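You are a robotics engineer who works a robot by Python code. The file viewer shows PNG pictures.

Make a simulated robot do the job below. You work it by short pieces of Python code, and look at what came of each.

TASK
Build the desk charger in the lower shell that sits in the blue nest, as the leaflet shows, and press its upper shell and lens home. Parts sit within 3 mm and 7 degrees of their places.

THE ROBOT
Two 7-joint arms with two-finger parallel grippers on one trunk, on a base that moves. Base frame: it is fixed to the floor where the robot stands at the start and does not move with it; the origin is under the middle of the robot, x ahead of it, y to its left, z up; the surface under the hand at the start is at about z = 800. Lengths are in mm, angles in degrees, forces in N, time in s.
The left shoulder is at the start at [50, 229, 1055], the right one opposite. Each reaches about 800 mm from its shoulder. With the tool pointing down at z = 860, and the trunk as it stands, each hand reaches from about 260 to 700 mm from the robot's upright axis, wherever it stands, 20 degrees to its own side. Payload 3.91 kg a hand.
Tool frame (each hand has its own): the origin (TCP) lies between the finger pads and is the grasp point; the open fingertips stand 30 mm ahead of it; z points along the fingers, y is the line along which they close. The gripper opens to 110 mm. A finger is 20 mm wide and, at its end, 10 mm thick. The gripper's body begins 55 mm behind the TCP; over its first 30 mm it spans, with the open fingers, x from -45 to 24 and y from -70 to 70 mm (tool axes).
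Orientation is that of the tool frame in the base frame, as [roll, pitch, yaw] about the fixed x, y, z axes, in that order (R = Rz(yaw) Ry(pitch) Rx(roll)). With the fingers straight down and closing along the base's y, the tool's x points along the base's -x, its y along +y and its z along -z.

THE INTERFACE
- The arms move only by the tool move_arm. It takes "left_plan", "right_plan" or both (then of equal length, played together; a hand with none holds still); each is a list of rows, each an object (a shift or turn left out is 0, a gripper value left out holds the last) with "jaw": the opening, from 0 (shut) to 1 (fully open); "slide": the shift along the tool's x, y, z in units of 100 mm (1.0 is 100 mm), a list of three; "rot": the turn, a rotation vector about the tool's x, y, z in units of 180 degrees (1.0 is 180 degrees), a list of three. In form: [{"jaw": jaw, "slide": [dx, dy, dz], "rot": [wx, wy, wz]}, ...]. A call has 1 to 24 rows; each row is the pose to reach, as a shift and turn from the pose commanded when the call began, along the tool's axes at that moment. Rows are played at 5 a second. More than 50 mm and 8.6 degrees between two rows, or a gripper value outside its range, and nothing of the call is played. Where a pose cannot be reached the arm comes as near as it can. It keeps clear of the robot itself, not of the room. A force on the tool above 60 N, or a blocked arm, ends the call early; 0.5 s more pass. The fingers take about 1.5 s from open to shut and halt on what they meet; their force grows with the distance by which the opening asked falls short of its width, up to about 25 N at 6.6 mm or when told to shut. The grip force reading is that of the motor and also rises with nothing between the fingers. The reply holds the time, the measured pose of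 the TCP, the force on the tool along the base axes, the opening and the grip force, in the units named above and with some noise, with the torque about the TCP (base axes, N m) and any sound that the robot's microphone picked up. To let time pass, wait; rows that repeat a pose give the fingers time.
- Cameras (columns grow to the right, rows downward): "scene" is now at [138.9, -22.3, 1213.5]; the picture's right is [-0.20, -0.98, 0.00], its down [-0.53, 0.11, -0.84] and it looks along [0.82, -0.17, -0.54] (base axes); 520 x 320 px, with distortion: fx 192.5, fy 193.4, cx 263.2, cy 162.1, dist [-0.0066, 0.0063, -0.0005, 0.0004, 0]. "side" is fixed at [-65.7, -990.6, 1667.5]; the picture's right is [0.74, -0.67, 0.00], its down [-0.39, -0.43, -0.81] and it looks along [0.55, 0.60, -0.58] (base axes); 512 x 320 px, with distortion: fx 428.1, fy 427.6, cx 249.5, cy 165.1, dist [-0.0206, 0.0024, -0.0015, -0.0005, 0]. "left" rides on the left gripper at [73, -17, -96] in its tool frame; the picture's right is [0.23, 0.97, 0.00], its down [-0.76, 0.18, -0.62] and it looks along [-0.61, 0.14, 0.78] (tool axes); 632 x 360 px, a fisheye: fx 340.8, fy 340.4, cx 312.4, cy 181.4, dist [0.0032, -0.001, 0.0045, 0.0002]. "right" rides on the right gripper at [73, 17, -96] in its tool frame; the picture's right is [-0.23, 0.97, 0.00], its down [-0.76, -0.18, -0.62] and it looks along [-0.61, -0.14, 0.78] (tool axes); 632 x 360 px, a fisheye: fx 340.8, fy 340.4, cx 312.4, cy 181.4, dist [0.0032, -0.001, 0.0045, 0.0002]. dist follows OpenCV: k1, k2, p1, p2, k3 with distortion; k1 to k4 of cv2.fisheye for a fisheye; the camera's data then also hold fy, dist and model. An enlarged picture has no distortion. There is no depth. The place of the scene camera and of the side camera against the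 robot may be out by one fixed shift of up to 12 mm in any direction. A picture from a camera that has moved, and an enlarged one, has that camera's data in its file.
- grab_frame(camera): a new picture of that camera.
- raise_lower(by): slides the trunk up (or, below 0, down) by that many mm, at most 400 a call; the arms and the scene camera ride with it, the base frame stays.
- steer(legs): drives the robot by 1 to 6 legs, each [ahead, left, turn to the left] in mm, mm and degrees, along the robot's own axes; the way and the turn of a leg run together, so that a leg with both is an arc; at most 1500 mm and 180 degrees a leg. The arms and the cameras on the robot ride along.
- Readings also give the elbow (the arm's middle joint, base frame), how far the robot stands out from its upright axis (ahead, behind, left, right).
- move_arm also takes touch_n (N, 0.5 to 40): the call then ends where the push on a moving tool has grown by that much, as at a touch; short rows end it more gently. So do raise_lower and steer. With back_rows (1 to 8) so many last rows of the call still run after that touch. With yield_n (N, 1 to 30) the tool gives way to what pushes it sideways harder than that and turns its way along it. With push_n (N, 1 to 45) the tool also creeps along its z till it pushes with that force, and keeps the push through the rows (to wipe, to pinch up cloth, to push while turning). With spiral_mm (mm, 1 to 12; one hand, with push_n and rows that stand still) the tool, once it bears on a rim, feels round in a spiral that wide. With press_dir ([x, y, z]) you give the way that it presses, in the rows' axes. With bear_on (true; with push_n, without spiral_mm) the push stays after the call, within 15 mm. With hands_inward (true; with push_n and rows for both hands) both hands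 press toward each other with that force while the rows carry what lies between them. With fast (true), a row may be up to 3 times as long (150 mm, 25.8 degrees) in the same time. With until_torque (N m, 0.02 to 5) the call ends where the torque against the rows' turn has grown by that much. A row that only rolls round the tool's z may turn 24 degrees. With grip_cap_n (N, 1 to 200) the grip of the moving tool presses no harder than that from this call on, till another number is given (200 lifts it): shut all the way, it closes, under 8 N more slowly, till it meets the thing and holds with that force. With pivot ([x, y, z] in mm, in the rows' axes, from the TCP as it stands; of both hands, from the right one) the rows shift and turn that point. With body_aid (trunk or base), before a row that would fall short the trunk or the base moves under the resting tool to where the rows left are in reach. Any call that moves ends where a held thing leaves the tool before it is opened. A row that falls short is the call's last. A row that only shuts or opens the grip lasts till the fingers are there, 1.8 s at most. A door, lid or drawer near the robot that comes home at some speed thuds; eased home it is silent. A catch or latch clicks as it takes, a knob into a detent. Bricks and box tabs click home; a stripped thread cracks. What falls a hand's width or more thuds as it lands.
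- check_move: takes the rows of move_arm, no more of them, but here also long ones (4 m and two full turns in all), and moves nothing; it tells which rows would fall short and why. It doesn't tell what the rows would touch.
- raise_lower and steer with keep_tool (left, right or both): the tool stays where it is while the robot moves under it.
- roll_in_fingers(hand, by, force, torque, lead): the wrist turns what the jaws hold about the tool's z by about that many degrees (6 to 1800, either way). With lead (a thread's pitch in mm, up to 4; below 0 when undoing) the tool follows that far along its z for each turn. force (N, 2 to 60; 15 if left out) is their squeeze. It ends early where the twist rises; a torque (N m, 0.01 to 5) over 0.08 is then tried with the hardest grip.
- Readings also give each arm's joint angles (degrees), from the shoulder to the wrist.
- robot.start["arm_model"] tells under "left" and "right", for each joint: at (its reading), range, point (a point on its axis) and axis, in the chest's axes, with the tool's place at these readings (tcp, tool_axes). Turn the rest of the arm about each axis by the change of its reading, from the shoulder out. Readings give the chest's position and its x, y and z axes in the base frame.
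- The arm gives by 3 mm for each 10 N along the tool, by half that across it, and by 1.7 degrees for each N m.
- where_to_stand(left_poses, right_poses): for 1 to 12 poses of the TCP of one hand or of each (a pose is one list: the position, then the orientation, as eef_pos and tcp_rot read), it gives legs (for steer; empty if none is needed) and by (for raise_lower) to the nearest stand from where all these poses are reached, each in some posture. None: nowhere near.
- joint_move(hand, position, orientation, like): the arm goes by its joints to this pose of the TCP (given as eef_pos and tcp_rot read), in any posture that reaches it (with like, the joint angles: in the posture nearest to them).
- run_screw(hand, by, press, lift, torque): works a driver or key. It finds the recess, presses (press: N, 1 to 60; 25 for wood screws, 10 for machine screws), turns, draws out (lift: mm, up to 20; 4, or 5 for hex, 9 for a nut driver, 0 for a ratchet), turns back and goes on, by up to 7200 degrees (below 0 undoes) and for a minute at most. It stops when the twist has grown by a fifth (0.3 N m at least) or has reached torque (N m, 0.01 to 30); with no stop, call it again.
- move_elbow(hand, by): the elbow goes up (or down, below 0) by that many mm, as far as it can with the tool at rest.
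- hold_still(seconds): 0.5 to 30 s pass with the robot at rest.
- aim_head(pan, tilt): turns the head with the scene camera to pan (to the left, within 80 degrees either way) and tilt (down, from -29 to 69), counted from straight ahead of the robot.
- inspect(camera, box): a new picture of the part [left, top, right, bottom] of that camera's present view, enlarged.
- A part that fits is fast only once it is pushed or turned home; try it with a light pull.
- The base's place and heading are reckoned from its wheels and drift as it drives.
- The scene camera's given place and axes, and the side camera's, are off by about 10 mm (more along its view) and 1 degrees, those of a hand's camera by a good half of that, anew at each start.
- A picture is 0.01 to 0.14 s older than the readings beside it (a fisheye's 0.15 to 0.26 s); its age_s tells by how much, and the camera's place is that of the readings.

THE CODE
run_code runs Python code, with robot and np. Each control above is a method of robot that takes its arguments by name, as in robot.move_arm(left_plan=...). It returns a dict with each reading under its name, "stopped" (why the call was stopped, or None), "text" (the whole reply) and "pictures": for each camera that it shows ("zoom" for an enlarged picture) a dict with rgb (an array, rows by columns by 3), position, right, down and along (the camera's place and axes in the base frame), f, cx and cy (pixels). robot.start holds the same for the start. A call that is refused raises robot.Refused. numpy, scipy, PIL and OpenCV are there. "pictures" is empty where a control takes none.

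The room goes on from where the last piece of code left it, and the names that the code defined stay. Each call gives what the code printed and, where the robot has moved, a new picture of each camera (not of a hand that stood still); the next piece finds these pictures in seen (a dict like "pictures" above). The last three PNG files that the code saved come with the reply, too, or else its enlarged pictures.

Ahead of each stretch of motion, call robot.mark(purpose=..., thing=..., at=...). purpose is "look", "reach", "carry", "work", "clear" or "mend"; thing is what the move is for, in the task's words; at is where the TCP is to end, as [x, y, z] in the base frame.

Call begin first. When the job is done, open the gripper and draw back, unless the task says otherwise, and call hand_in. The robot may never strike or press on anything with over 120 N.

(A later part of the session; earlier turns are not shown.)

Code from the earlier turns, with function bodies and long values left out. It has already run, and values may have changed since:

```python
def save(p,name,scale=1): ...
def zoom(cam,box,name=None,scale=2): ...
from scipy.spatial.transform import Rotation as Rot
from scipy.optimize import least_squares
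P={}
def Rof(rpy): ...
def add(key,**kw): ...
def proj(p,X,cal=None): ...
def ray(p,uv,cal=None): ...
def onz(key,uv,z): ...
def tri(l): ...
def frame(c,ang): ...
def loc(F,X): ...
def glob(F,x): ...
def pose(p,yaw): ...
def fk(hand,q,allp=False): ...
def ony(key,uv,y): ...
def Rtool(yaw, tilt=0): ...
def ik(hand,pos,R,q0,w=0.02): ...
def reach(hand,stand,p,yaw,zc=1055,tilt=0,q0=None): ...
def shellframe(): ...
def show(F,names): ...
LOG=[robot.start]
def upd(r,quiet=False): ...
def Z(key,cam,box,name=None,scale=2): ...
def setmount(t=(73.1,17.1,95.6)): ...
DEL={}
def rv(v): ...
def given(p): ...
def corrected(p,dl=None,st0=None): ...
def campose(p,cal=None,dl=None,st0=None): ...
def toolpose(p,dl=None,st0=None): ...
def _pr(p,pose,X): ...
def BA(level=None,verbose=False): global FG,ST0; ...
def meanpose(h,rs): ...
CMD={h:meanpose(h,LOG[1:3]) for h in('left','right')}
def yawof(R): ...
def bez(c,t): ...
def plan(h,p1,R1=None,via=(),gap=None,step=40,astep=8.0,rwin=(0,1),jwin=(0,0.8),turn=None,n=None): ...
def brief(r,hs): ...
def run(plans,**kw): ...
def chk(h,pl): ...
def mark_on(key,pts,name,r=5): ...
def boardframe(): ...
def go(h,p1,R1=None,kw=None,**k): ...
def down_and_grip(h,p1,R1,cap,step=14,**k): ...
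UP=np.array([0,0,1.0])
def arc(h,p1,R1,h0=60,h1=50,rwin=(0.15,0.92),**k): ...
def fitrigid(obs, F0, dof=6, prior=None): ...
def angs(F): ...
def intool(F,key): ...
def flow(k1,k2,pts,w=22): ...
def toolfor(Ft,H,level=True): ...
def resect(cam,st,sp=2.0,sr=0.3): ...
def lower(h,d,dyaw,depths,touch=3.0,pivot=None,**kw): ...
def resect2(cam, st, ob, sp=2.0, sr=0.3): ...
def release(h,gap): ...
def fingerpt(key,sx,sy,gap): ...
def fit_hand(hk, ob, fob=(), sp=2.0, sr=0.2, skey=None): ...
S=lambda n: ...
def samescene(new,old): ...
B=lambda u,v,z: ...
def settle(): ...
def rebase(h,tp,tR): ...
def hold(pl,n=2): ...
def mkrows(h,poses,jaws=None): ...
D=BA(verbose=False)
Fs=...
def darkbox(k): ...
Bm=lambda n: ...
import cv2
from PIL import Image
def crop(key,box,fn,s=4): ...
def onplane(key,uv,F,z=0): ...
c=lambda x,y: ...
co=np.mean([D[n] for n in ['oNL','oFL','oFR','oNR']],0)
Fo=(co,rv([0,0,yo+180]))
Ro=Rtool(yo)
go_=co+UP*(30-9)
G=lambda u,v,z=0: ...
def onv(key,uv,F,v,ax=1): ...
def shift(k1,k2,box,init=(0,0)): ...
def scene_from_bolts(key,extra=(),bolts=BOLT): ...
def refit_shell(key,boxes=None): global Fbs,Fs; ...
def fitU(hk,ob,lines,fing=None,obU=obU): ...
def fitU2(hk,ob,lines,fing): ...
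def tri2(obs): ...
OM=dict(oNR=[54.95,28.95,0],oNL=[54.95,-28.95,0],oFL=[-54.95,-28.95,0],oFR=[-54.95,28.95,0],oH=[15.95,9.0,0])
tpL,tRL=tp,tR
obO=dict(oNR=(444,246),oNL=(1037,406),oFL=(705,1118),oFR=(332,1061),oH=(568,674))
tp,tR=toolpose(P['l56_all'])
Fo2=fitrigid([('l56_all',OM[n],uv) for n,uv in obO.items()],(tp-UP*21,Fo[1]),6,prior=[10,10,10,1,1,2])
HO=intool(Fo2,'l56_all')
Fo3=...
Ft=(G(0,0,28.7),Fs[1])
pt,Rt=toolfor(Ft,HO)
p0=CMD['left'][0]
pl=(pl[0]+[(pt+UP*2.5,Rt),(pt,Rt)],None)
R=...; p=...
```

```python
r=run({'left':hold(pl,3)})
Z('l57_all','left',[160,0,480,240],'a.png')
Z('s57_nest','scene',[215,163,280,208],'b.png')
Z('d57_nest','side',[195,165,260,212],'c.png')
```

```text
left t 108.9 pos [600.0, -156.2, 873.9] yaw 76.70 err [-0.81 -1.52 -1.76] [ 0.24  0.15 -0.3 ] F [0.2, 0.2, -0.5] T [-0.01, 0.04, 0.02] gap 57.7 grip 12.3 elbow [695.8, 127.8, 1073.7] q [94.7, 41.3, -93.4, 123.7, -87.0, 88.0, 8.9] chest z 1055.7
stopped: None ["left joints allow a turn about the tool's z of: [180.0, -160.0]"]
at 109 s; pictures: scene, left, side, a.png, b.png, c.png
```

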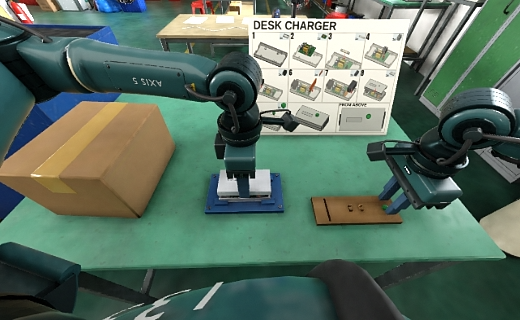

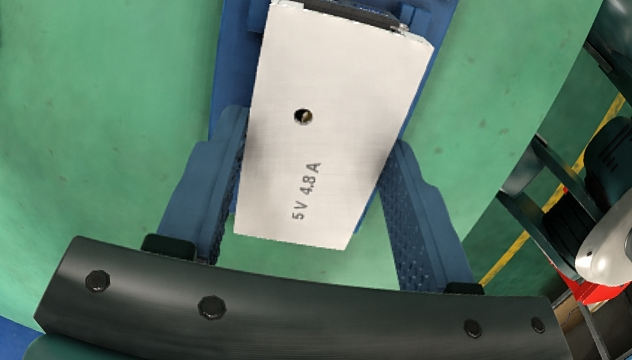

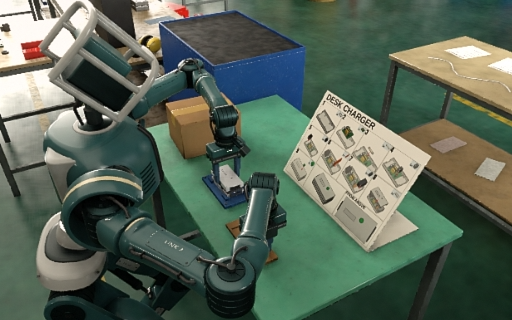

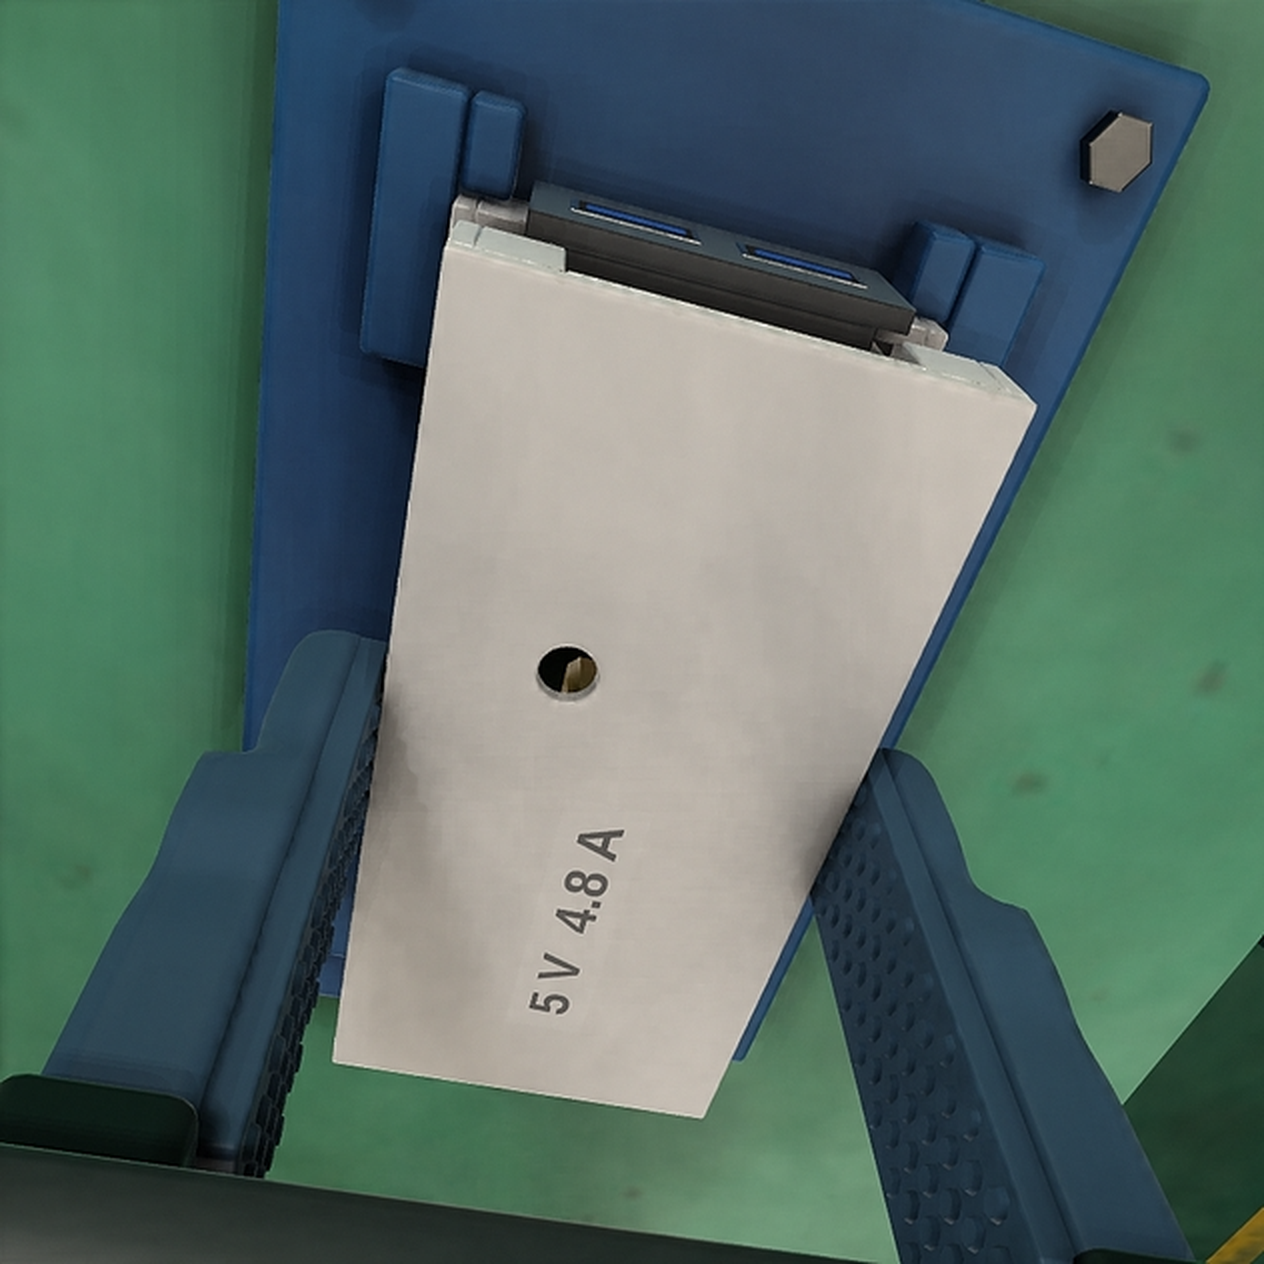

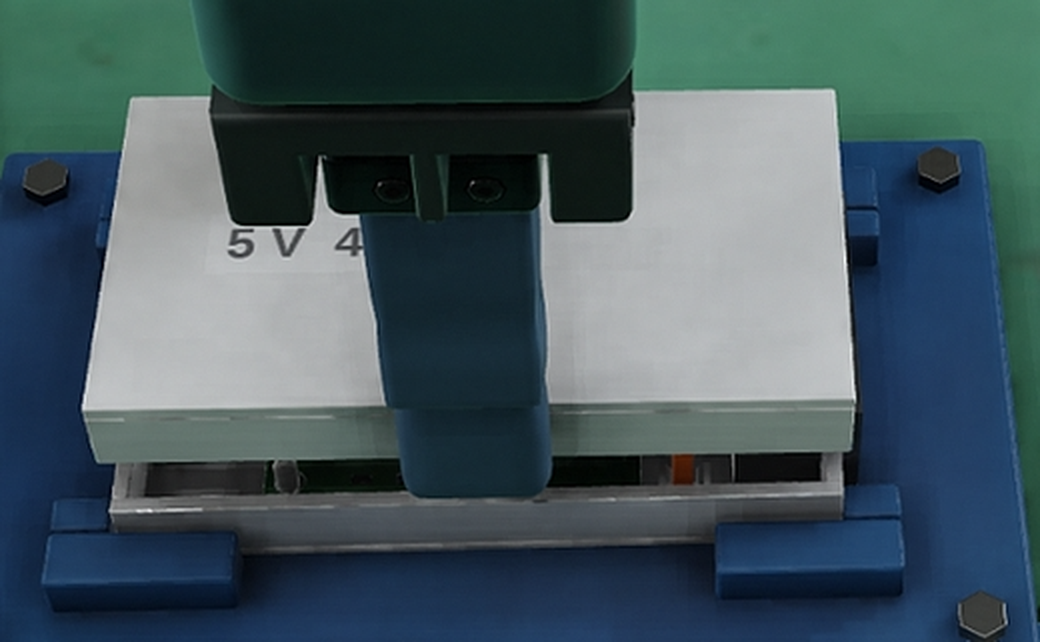

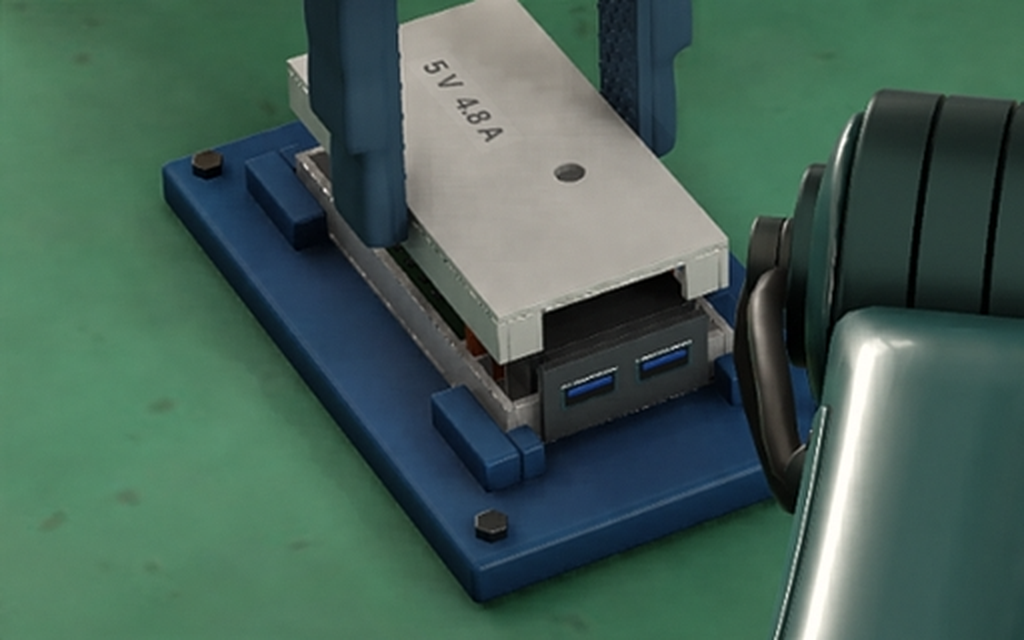

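```python
def montage(items,fn,s=6,half=28):
    W=len(items); cols=min(W,3); rows=(W+cols-1)//cols; sz=2*half*s
    M=Image.new('RGB',(cols*(sz+8),rows*(sz+8)),'white')
    from PIL import ImageDraw
    for i,(k,uv,marks) in enumerate(items):
        im=Image.fromarray(P[k]['rgb']); sc=P[k]['scale']; x0,y0=uv[0]-half,uv[1]-half
        c=im.transform((sz,sz),Image.EXTENT,(x0/sc,y0/sc,(x0+2*half)/sc,(y0+2*half)/sc),Image.BICUBIC); d=ImageDraw.Draw(c)
        for m in marks:
            x,y=(m[0]+0.5-x0)*s,(m[1]+0.5-y0)*s; d.line([x-14,y,x-5,y],fill='red'); d.line([x+5,y,x+14,y],fill='red'); d.line([x,y-14,x,y-5],fill='red'); d.line([x,y+5,x,y+14],fill='red')
        d.text((3,3),'%s %d,%d'%(k,uv[0],uv[1]),fill='yellow'); M.paste(c,((i%cols)*(sz+8),(i//cols)*(sz+8)))
    M.save(fn)
scene_from_bolts('s57_nest')
UP_S={(-54.95,28.95,0):(131,97),(54.95,28.95,0):(835,89),(54.95,-28.95,0):(855,400),(-54.95,-28.95,0):(82,409),(-54.95,-28.95,-13.5):(96,463),(54.95,-28.95,-13.5):(852,451)}
LO_S={(-54.95,-28.95,0):(110,509),(54.95,-28.95,0):(844,495)}
UP_D={(-54.95,-28.95,0):(288,60),(54.95,-28.95,0):(499,319),(54.95,28.95,0):(728,238),(15.95,9,0):(569,172),(54.95,-28.95,-13.5):(502,363),(54.95,28.95,-13.5):(728,287)}
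LO_D={(-54.95,-28.95,0):(297,156),(54.95,-28.95,0):(507,408)}
LO_H={(54.95,28.95,0):(453,207),(54.95,-28.95,0):(948,337)}
montage([('s57_nest',uv,[uv]) for uv in list(UP_S.values())+list(LO_S.values())],'a.png')
montage([('d57_nest',uv,[uv]) for uv in list(UP_D.values())+list(LO_D.values())],'b.png')
Z('l57_end','left',[255,0,445,70],'c.png')
```

```text
resect scene 57 [-0.04  0.01  0.05 -0.01  0.02 -0.  ] res [-0.   0.   0.1  0.  -0.1 -0.1]
at 109 s; pictures: a.png, b.png, c.png
```

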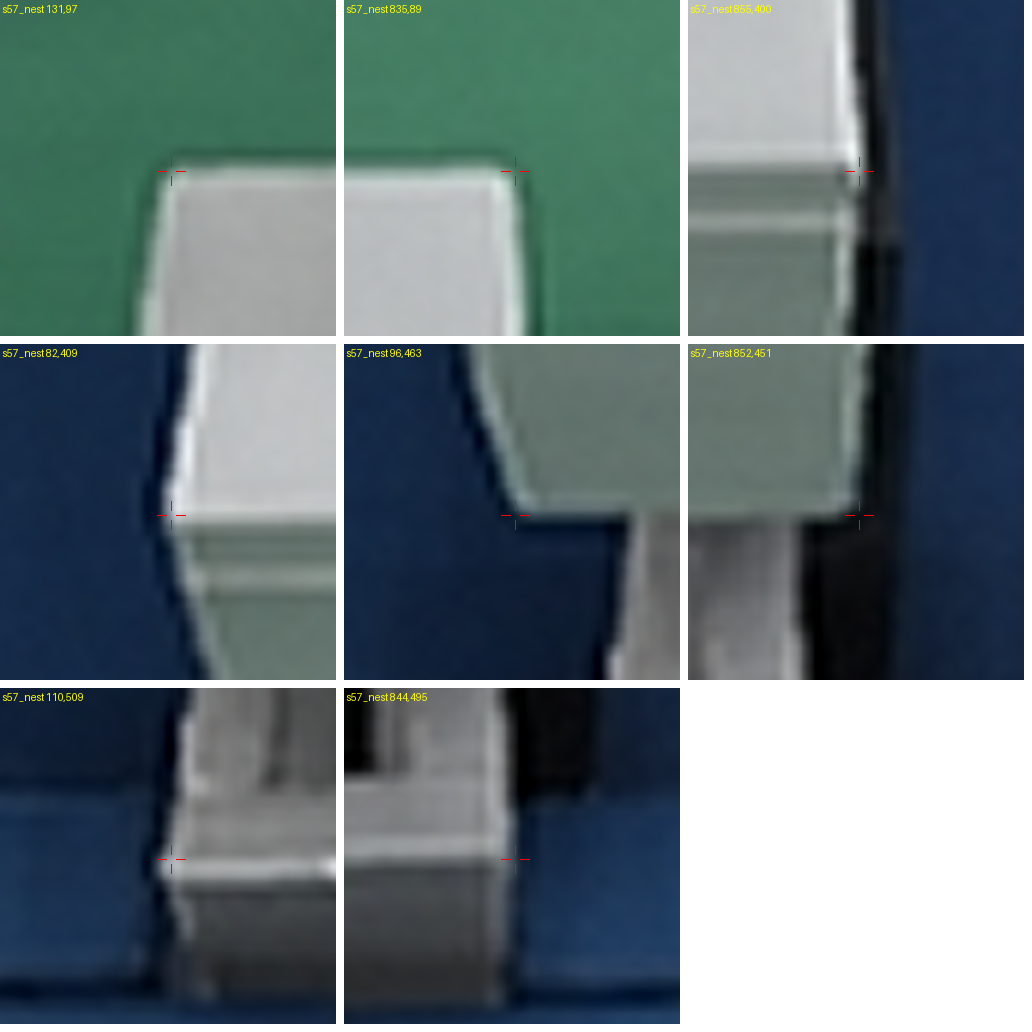

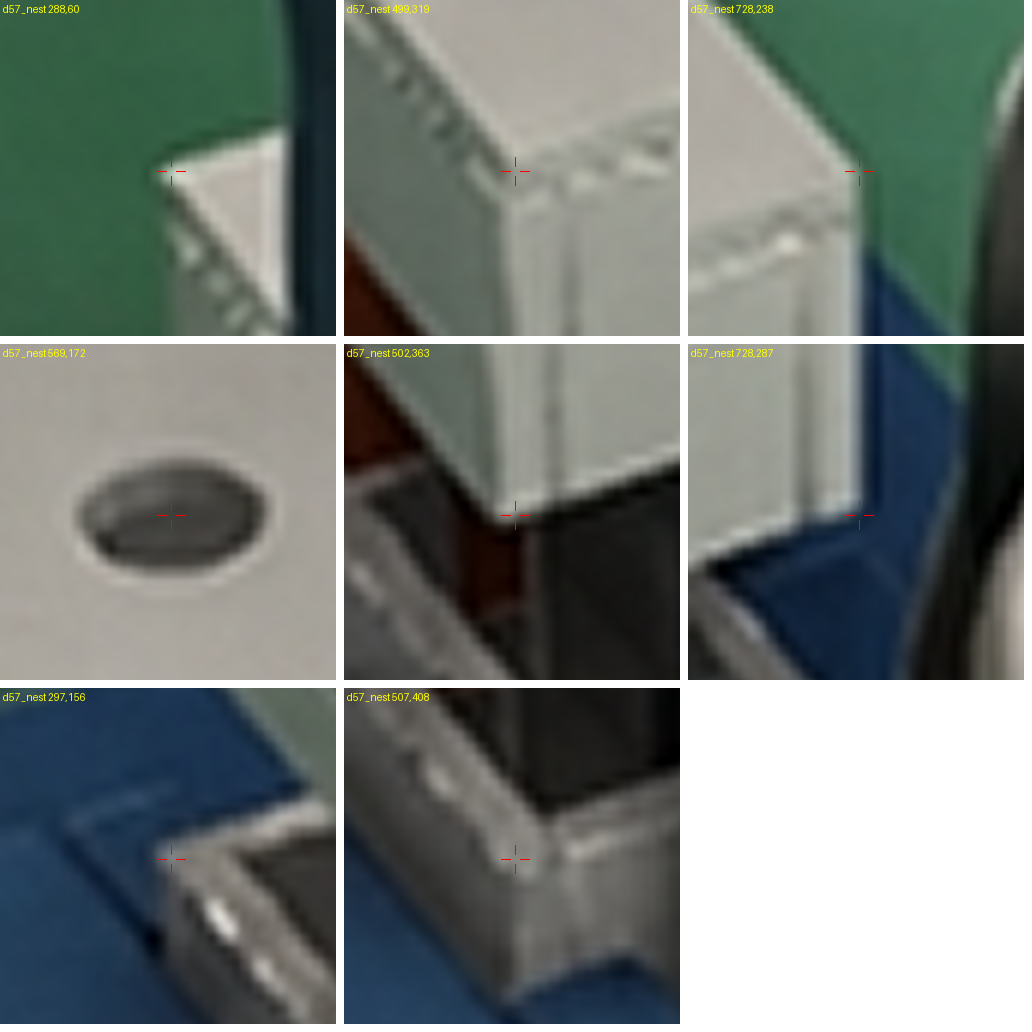

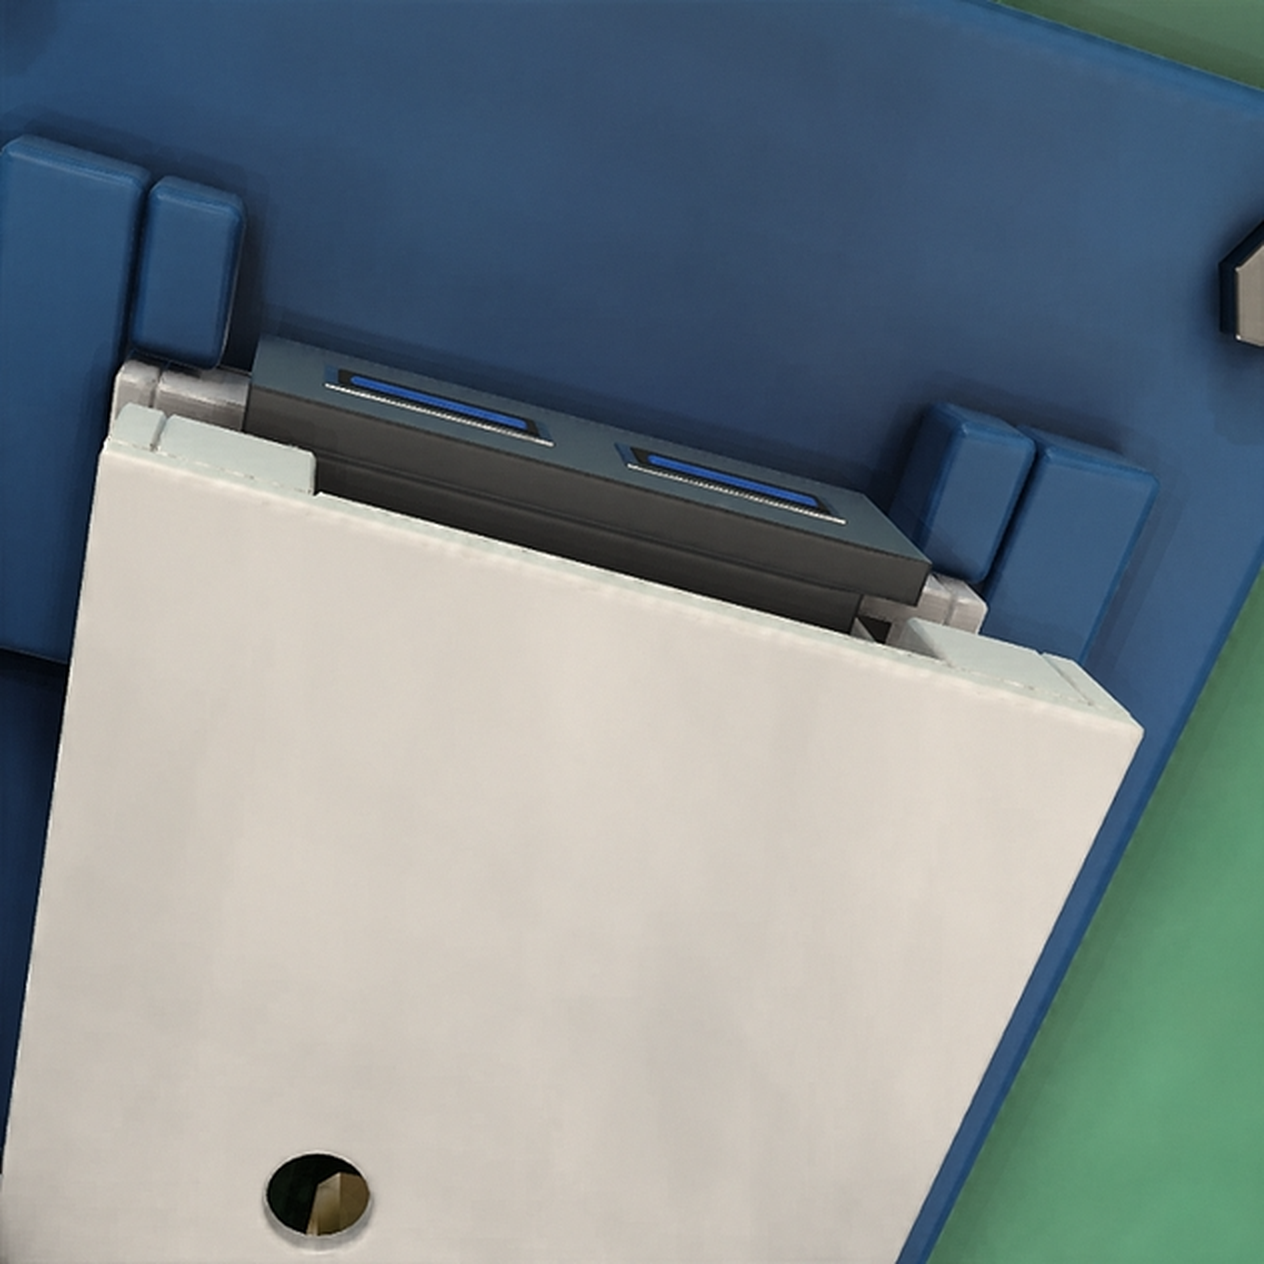

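```python
a_,b_=54.95,28.95
def joint_upper(st,sk,dk,US,LS,UD,LD,UH,LH,F0,wh=1.0):
    def f(x):
        F=(F0[0]+x[:3],rv(x[3:6])@F0[1]); DEL[('left',st)]=x[6:12]
        r=[]
        for X,uv in US.items(): r.append(proj(P[sk],glob(F,X))+x[12:14]-uv)
        for X,uv in LS.items(): r.append(proj(P[sk],glob(Fs,X))+x[12:14]-uv)
        for X,uv in UD.items(): r.append((proj(P[dk],glob(F,X))+x[14:16]-uv)/1.3)
        for X,uv in LD.items(): r.append((proj(P[dk],glob(Fs,X))+x[14:16]-uv)/1.3)
        for k,X,uv in UH: r.append(wh*(proj(P[k],glob(F,X))-uv)/(1.5 if 'all' in k else 2.5))
        for k,X,uv in LH: r.append(wh*(proj(P[k],X)-uv)/(1.5 if 'all' in k else 2.5))
        return np.concatenate(r+[x[6:9]/2.5,x[9:12]/0.25,x[12:14]/0.8,x[14:16]/1.5])
    s=least_squares(f,np.zeros(16)); f(s.x); print(np.round(s.fun,1)); print(s.x[6:])
    F=(F0[0]+s.x[:3],rv(s.x[3:6])@F0[1])
    print('top centre',loc(Fs,F[0]),'rot',np.degrees(Rot.from_matrix(Fs[1].T@F[1]).as_rotvec()))
    for X in [(-53.7,0,-13.5),(53.7,0,-13.5)]: print(loc(Fs,glob(F,X)))
    return F
US={(-a_,b_,0):(130,96),(a_,b_,0):(834.5,88),(a_,-b_,0):(855,399),(-a_,-b_,0):(81,409.5),(-a_,-b_,-13.5):(95.5,463),(a_,-b_,-13.5):(851,451)}
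LS={(-a_,-b_,0):(108.5,511.5),(a_,-b_,0):(843.5,494.5)}
UD={(-a_,-b_,0):(285.5,60),(a_,-b_,0):(498,319.5),(a_,b_,0):(728,238),(15.95,9,0):(569.3,172.3),(a_,-b_,-13.5):(499.5,364.5),(a_,b_,-13.5):(728,285)}
LD={(-a_,-b_,0):(295,155),(a_,-b_,0):(506,409)}
UH=[('l57_all',OM[n],uv) for n,uv in obO.items()]+[('l57_end',(a_,b_,0),(101,452)),('l57_end',(a_,-b_,0),(1143,732)),('l57_end',(a_,-b_,-13.5),(1071,659))]
LH=[('l57_end',G(a_,-b_),(988,610)),('l57_end',G(a_,b_),(112,395)),('l57_all',D['bNR'],(1120,152))]
for wh in (0.01,1): Fo4=joint_upper(57,'s57_nest','d57_nest',US,LS,UD,LD,UH,LH,Ft,wh)
for n,uv in dict(flF=(250,387),flN=(932,564),flNi=(917,606),neckN=(862,594)).items(): print(n,onplane('l57_end',uv,Fs,10.1))
for n,uv in dict(notchN=(914,618),notchF=(314,452)).items(): print(n,loc(Fs,glob(Fo4,onplane('l57_end',uv,Fo4,-13.5))))
```

```text
[-0.5 -0.2  0.1  0.2  0.6  0.3 -0.4  1.1 -0.  -0.8  0.1 -0.3  0.3  0.2  0.4  0.7  0.7 -0.1 -0.3 -1.3  0.1  0.3  0.1  0.2  0.   0.5  0.5  0.3 -0.4 -1.  -0.8
  1.5  0.  -0.  -0.  -0.  -0.  -0.  -0.  -0.  -0.  -0.  -0.  -0.  -0.  -0.  -0.  -0.  -0.  -0.   0.  -0.1 -0.   0.   0.  -0.1 -0.  -0.  -0.   0.  -0.4 -1.
  0.2 -0.5]
[ 0.06 -0.15 -0.07 -0.   -0.    0.   -0.3  -0.77  0.32 -0.74]
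top centre [ 0.65 -0.88 27.82] rot [ 0.12  0.36 -0.22]
[-53.14  -0.65  14.66]
[54.26 -1.06 13.98]
[ 1.2  0.   1.3  0.7  0.2  0.8 -0.1  0.8  0.6 -1.1  0.1  0.2 -0.7 -0.1 -0.6  0.4  1.7  0.4 -0.8 -1.6 -0.   0.6  0.4  0.6 -0.4  0.3  0.5  0.7 -0.5 -1.4 -0.9
  1.1 -0.8  1.4 -0.2 -0.4 -0.  -0.2  1.3  0.9 -0.6  1.5 -1.2  0.3  0.  -1.1  0.7  1.6  1.1 -0.1  3.  -5.2 -2.8  1.6  0.1 -0.2 -0.6  0.1 -0.4 -1.8 -1.6 -1.3
  0.2 -0.9]
[ 0.25 -0.58 -1.47  0.03 -0.1  -0.46 -1.29 -1.07  0.23 -1.31]
top centre [ 0.84 -0.83 27.61] rot [ 0.07  0.1  -0.46]
[-52.88  -0.37  14.2 ]
[54.52 -1.24 14.02]
flF [57.98 20.94 10.1 ]
flN [ 58.13 -20.92  10.1 ]
flNi [ 55.74 -20.97  10.1 ]
neckN [ 55.62 -17.43  10.1 ]
notchN [ 55.73 -19.85  14.  ]
notchF [56.25 16.77 14.04]
at 109 s; pictures: none, as the robot has not moved
```

```python
LH=[('l57_end',G(a_,-b_),(988,610)),('l57_end',G(57.65,21.05,10.2),(250,387)),('l57_end',G(57.65,-20.95,10.2),(932,564)),('l57_all',D['bNR'],(1120,152))]
Fo4=joint_upper(57,'s57_nest','d57_nest',US,LS,UD,LD,UH,LH,Ft,1)
for n,uv in dict(flF=(250,387),flN=(932,564),flNi=(917,606),neckN=(862,594)).items(): print(n,onplane('l57_end',uv,Fs,10.1))
for n,uv in dict(notchN=(914,618),notchF=(314,452)).items(): print(n,loc(Fs,glob(Fo4,onplane('l57_end',uv,Fo4,-13.5))),onplane('l57_end',uv,Fo4,-13.5))
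print(loc(Fs,toolpose(P['l57_all'])[0]),loc(Fs,CMD['left'][0]),loc(Fs,np.array(LOG[-1]['left_eef_pos'])))
# grooves of inlet and USB block at their tops, from the earlier scene picture
for n,uv in dict(iBodyN=(133,381),iFlN=(109,382),iNeckN1=(111,364),iNeckN2=(131,363),iBodyF=(150,234),iFlF=(127,235),iNeckF=(138,250),uBodyN=(825,407),uFlN=(846,406),uNeckN=(835,387),uBodyF=(810,184),uFlF=(831,184),uNeckF=(822,201)).items(): print(n,onplane('s54_nest',uv,Fs,10.1))
crop('s54_nest',(80,215,200,430),'a.png',5); crop('s54_nest',(780,170,900,440),'b.png',4)
```

```text
[-0.4 -0.2  0.4  0.2  0.4  0.4 -0.7  1.1 -0.2 -0.7  0.1 -0.2  0.4  0.1  0.4  0.5  0.8 -0.1 -0.6 -1.5 -0.1  0.3  0.1  0.2 -0.2  0.3  0.4  0.3 -0.2 -0.9 -0.6
  1.6 -0.1  0.5 -0.2 -0.6 -0.6 -0.6  0.7  0.4 -0.6  0.8 -0.4 -0.7  0.1 -1.3  0.7  1.4  1.8 -1.5  0.2 -0.8 -0.   2.  -1.6  0.8  0.1 -0.1 -0.4  0.8 -0.5 -0.7
 -0.3 -1.1  0.4 -0.4]
[ 0.14 -0.35 -1.11  0.19 -0.12 -0.17 -0.26 -0.88  0.62 -0.59]
top centre [ 0.64 -0.95 27.88] rot [ 0.1   0.29 -0.28]
[-53.13  -0.67  14.65]
[54.27 -1.19 14.11]
flF [57.52 21.07 10.1 ]
flN [ 57.89 -20.87  10.1 ]
flNi [ 55.5  -20.93  10.1 ]
neckN [ 55.36 -17.38  10.1 ]
notchN [ 55.5  -19.78  14.07] [ 55.03 -18.59 -13.5 ]
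notchF [55.84 16.88 14.14] [ 55.18  18.08 -13.5 ]
[ 1.75 -1.03 49.51] [ 0.93 -0.1  50.35] [ 2.6  -0.56 48.59]
iBodyN [-51.36 -13.79  10.1 ]
iFlN [-54.92 -13.87  10.1 ]
iNeckN1 [-55.01 -10.64  10.1 ]
iNeckN2 [-52.03 -10.53  10.1 ]
iBodyF [-51.86  13.68  10.1 ]
iFlF [-55.42  13.57  10.1 ]
iNeckF [-53.37  10.61  10.1 ]
uBodyN [ 51.97 -21.06  10.1 ]
uFlN [ 55.12 -20.96  10.1 ]
uNeckN [ 53.66 -17.55  10.1 ]
uBodyF [51.83 21.07 10.1 ]
uFlF [55.18 20.99 10.1 ]
uNeckF [53.57 17.61 10.1 ]
at 109 s; pictures: a.png, b.png
```

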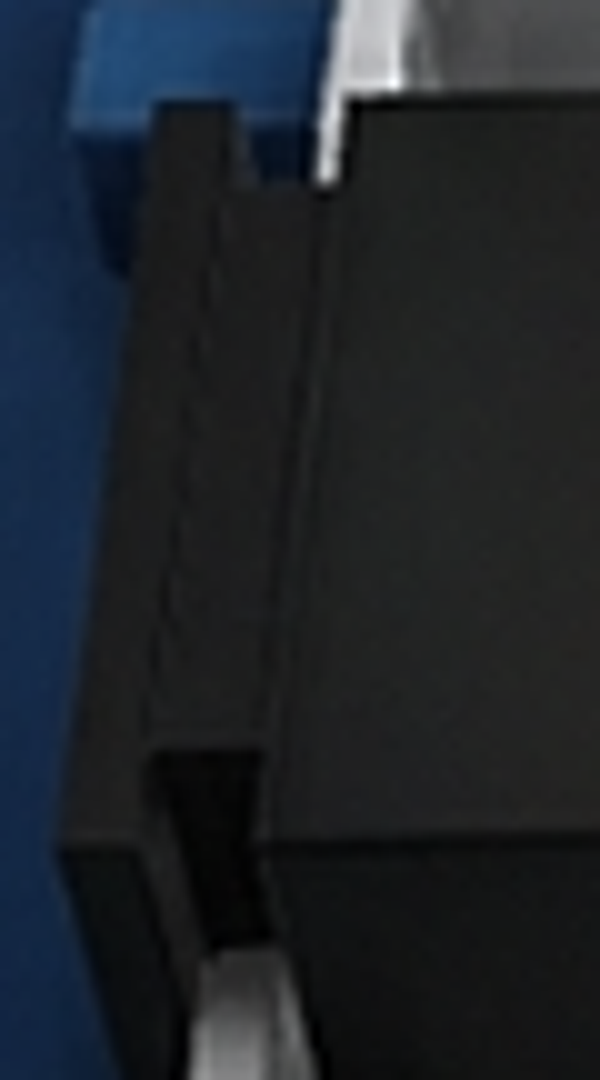

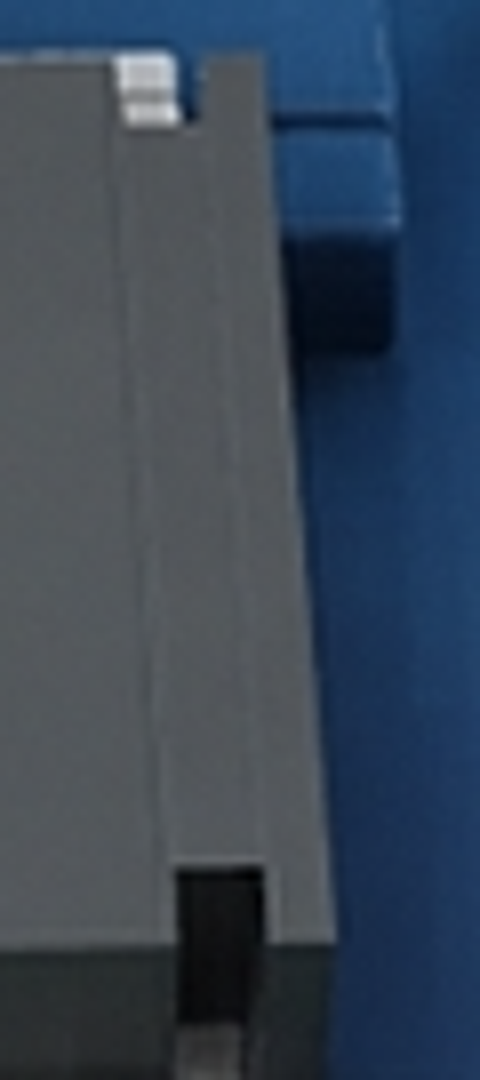

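```python
U=Fs[1][:,0]; V=Fs[1][:,1]
def upose(u,v,zb,pitch=0,yaw=0):
    # pose of the upper shell, given by the middle of its wall's lower edge in the lower shell's frame
    R=Fs[1]@rv([0,pitch,yaw]); return G(u,v,zb)+R@np.array([0,0,13.5]),R
def viapart(h,Fnow,Ftg):
    p,R=CMD[h]; dR=Ftg[1]@Fnow[1].T
    return Ftg[0]+dR@(p-Fnow[0]),dR@R
def noroll(F,roll): return F[0],F[1]@rv([roll,0,0])
ps=[viapart('left',Fo4,upose(-0.1,0,z,0.6)) for z in (13.6,12.4,11.5)]
print([loc(Fs,p) for p,R in ps])
r=run({'left':hold((ps,None),3)},touch_n=2.5)
Z('s58_nest','scene',[215,163,280,208],'a.png')
Z('d58_nest','side',[195,165,260,212],'b.png')
Z('l58_all','left',[160,0,480,240])
Z('l58_end','left',[255,0,445,70],'c.png')
```

```text
[array([ 0.46,  0.89, 49.57]), array([ 0.46,  0.89, 48.37]), array([ 0.46,  0.89, 47.47])]
left t 110.3 pos [602.0, -153.1, 872.5] yaw 77.40 err [ 0.11  1.34 -0.28] [0.03 0.2  0.12] F [0.0, -0.6, -0.8] T [-0.03, 0.0, -0.01] gap 57.7 grip 12.3 elbow [695.8, 130.5, 1073.6] q [94.4, 41.6, -93.5, 123.7, -87.4, 87.8, 9.0] chest z 1055.7
stopped: None ["left joints allow a turn about the tool's z of: [180.0, -160.0]"]
at 110 s; pictures: scene, side, a.png, b.png, c.png
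```

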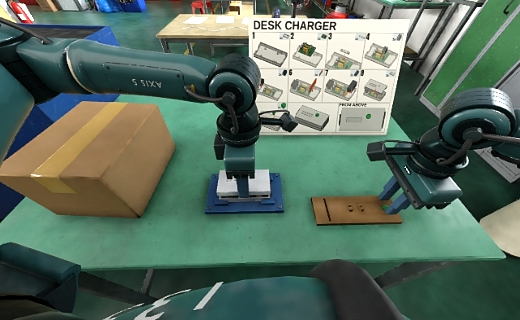

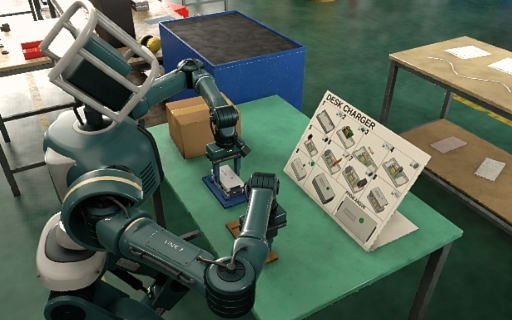

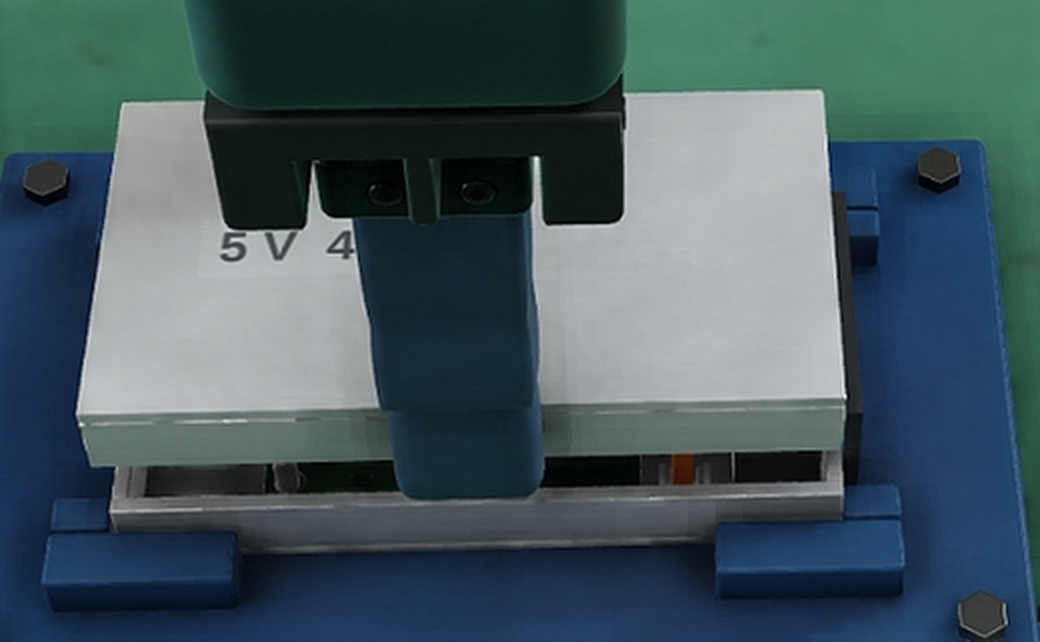

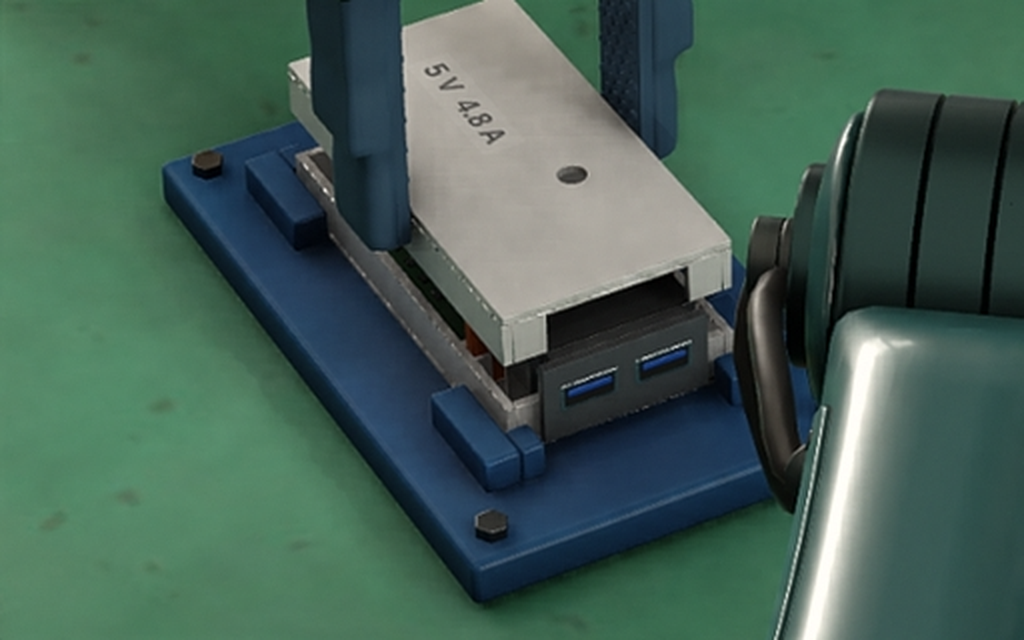

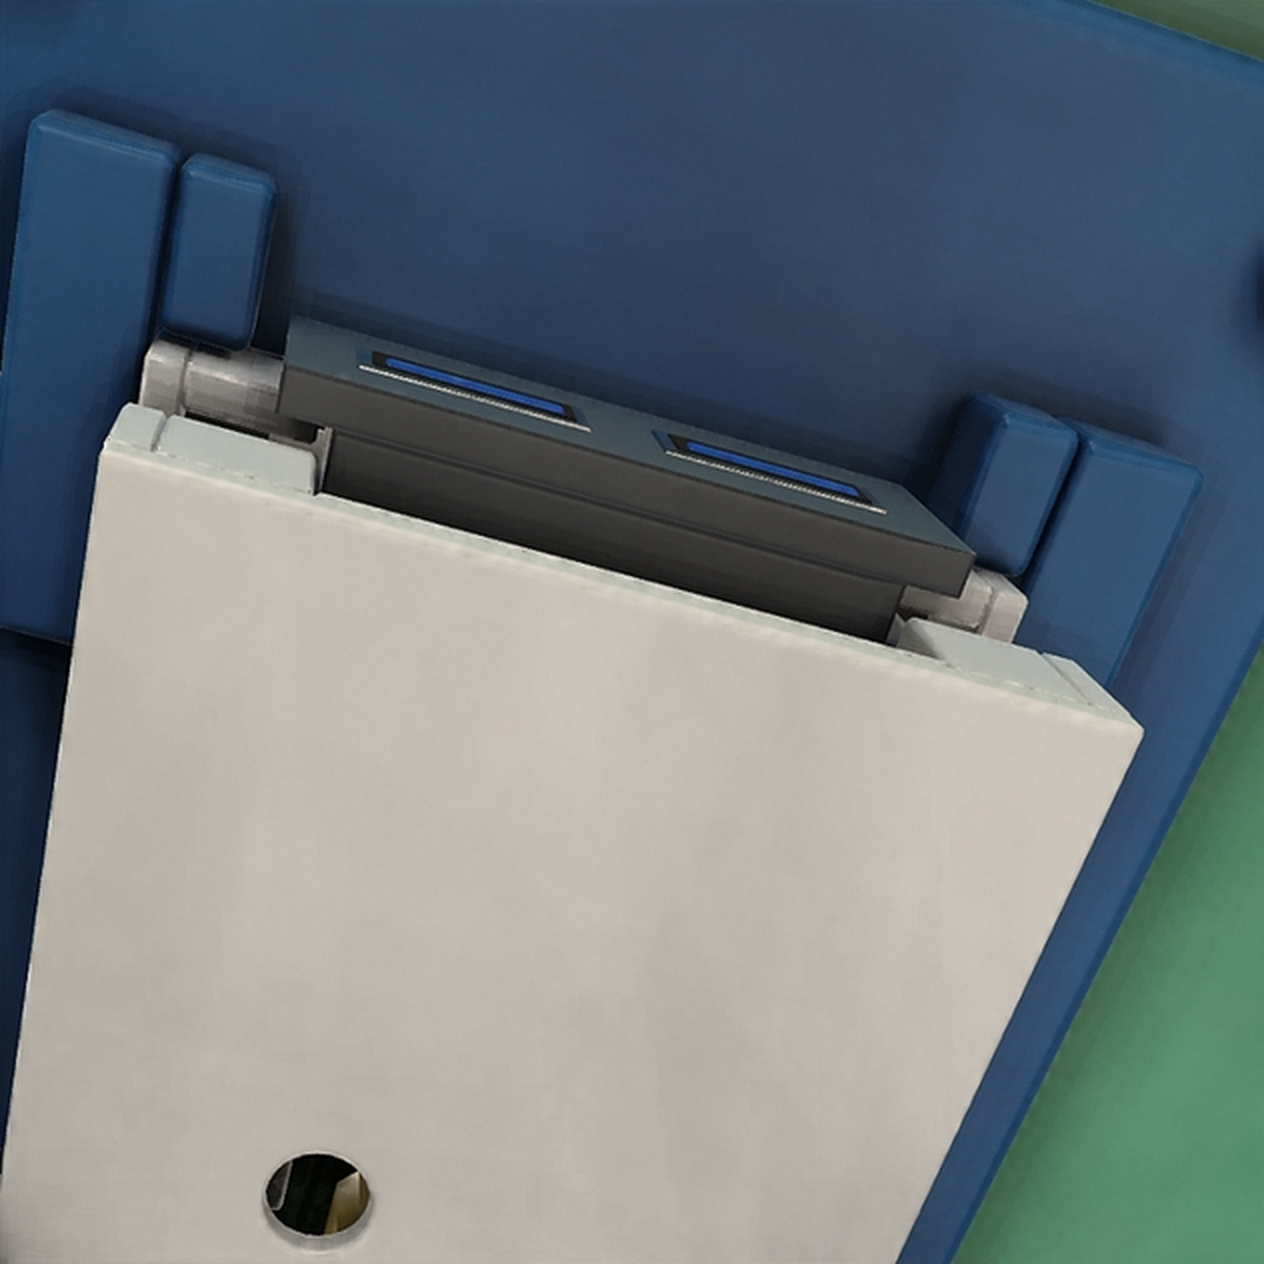

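```python
def track(k1,k2,uv,half=22,search=24):
    a=cv2.cvtColor(P[k1]['rgb'],cv2.COLOR_RGB2GRAY).astype(np.float32); b=cv2.cvtColor(P[k2]['rgb'],cv2.COLOR_RGB2GRAY).astype(np.float32)
    x0,y0=max(int((uv[0]-half)/2),0),max(int((uv[1]-half)/2),0); x1,y1=x0+half,y0+half; t=a[y0:y1,x0:x1]; s=search//2
    X0,Y0=max(x0-s,0),max(y0-s,0); m=cv2.matchTemplate(b[Y0:y1+s,X0:x1+s],t,cv2.TM_CCOEFF_NORMED); _,_,_,(mx,my)=cv2.minMaxLoc(m)
    W=np.eye(2,3,dtype=np.float32); W[0,2]=X0+mx; W[1,2]=Y0+my
    try: cc,W=cv2.findTransformECC(t,b,W,cv2.MOTION_TRANSLATION,(3,200,1e-7),None,3)
    except cv2.error: pass
    return np.array(uv)+2*np.array([W[0,2]-x0,W[1,2]-y0])
samescene('s58_nest','s57_nest')
US2={(-a_,b_,0):track('s57_nest','s58_nest',(130,96)),(a_,b_,0):track('s57_nest','s58_nest',(834.5,88)),(a_,-b_,0):(845.5,398),(-a_,-b_,0):track('s57_nest','s58_nest',(81,409.5)),(-a_,-b_,-13.5):track('s57_nest','s58_nest',(95.5,463),14),(a_,-b_,-13.5):(843,450)}
LS2={X:track('s57_nest','s58_nest',uv,14,6) for X,uv in LS.items()}
UD2={X:track('d57_nest','d58_nest',uv,16,12) for X,uv in UD.items()}
print(US2,LS2,UD2)
UH2=[(k.replace('57','58'),X,uv) for k,X,uv in UH]
LH2=[('l58_end',G(a_,-b_),(1027,599)),('l58_end',G(57.65,21.05,10.2),(284,366)),('l58_end',G(57.65,-20.95,10.2),(975,553)),('l58_all',D['bNR'],track('l57_all','l58_all',(1120,152),44,50))]
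Fo5=joint_upper(58,'s58_nest','d58_nest',US2,LS2,UD2,LD,UH2,LH2,Fo4,1)
for n,uv in dict(flF=(284,366),flN=(975,553),flNi=(958,597),flFi=(276,410),neckN=(905,586),neckF=(332,430)).items(): print(n,onplane('l58_end',uv,Fs,10.1))
for n,uv in dict(notchN=(914,618),notchF=(314,452)).items(): print(n,loc(Fs,glob(Fo5,onplane('l58_end',uv,Fo5,-13.5))))
montage([('s58_nest',np.round(uv),[uv]) for uv in list(US2.values())+list(LS2.values())],'a.png')
crop('l58_end',(80,320,400,520),'b.png',3); crop('l58_end',(840,520,1160,750),'c.png',3)
```

```text
{(-54.95, 28.95, 0): array([121.15, 101.42]), (54.95, 28.95, 0): array([822.65,  88.76]), (54.95, -28.95, 0): (845.5, 398), (-54.95, -28.95, 0): array([ 75.41, 413.78]), (-54.95, -28.95, -13.5): array([ 90.09, 466.79]), (54.95, -28.95, -13.5): (843, 450)} {(-54.95, -28.95, 0): array([108.54, 511.82]), (54.95, -28.95, 0): array([843.54, 494.33])} {(-54.95, -28.95, 0): array([286.58,  63.71]), (54.95, -28.95, 0): array([503.24, 322.92]), (54.95, 28.95, 0): array([731.15, 240.1 ]), (15.95, 9, 0): array([571.5 , 174.36]), (54.95, -28.95, -13.5): array([503.34, 366.67]), (54.95, 28.95, -13.5): array([730.74, 286.07])}
[-0.2 -0.3  0.4  0.5  0.5  0.3 -0.7  1.1 -0.4 -0.6 -1.3 -0.5  0.7 -0.1  0.8  0.8  0.6 -0.1 -1.1 -2.2 -0.3 -0.2  0.   0.3  0.3  0.5  0.4  0.5  0.  -0.5 -0.4
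  2.  -0.1  0.3 -0.  -0.9 -0.5 -0.8  0.8  0.3 -0.5  0.7 -0.4 -0.9  0.2 -1.6  0.7  1.1  1.9  0.  -0.2 -0.9 -0.1  2.6 -1.8  0.3  0.2  0.1 -0.   1.1 -0.5 -0.8
  0.2 -1.   0.6 -0.1]
[ 0.55  0.31 -0.05  0.28 -0.12 -0.2   0.13 -0.8   0.89 -0.17]
top centre [-0.86  0.14 25.88] rot [0.09 0.37 0.25]
[-54.65  -0.07  12.73]
[52.75  0.4  12.03]
flF [57.53 21.   10.1 ]
flN [ 57.96 -20.84  10.1 ]
flNi [ 55.51 -20.88  10.1 ]
flFi [55.33 20.99 10.1 ]
neckN [ 55.31 -17.53  10.1 ]
neckF [55.11 17.67 10.1 ]
notchN [ 54.12 -18.19  11.99]
notchF [54.12 18.48 12.05]
at 110 s; pictures: a.png, b.png, c.png
```

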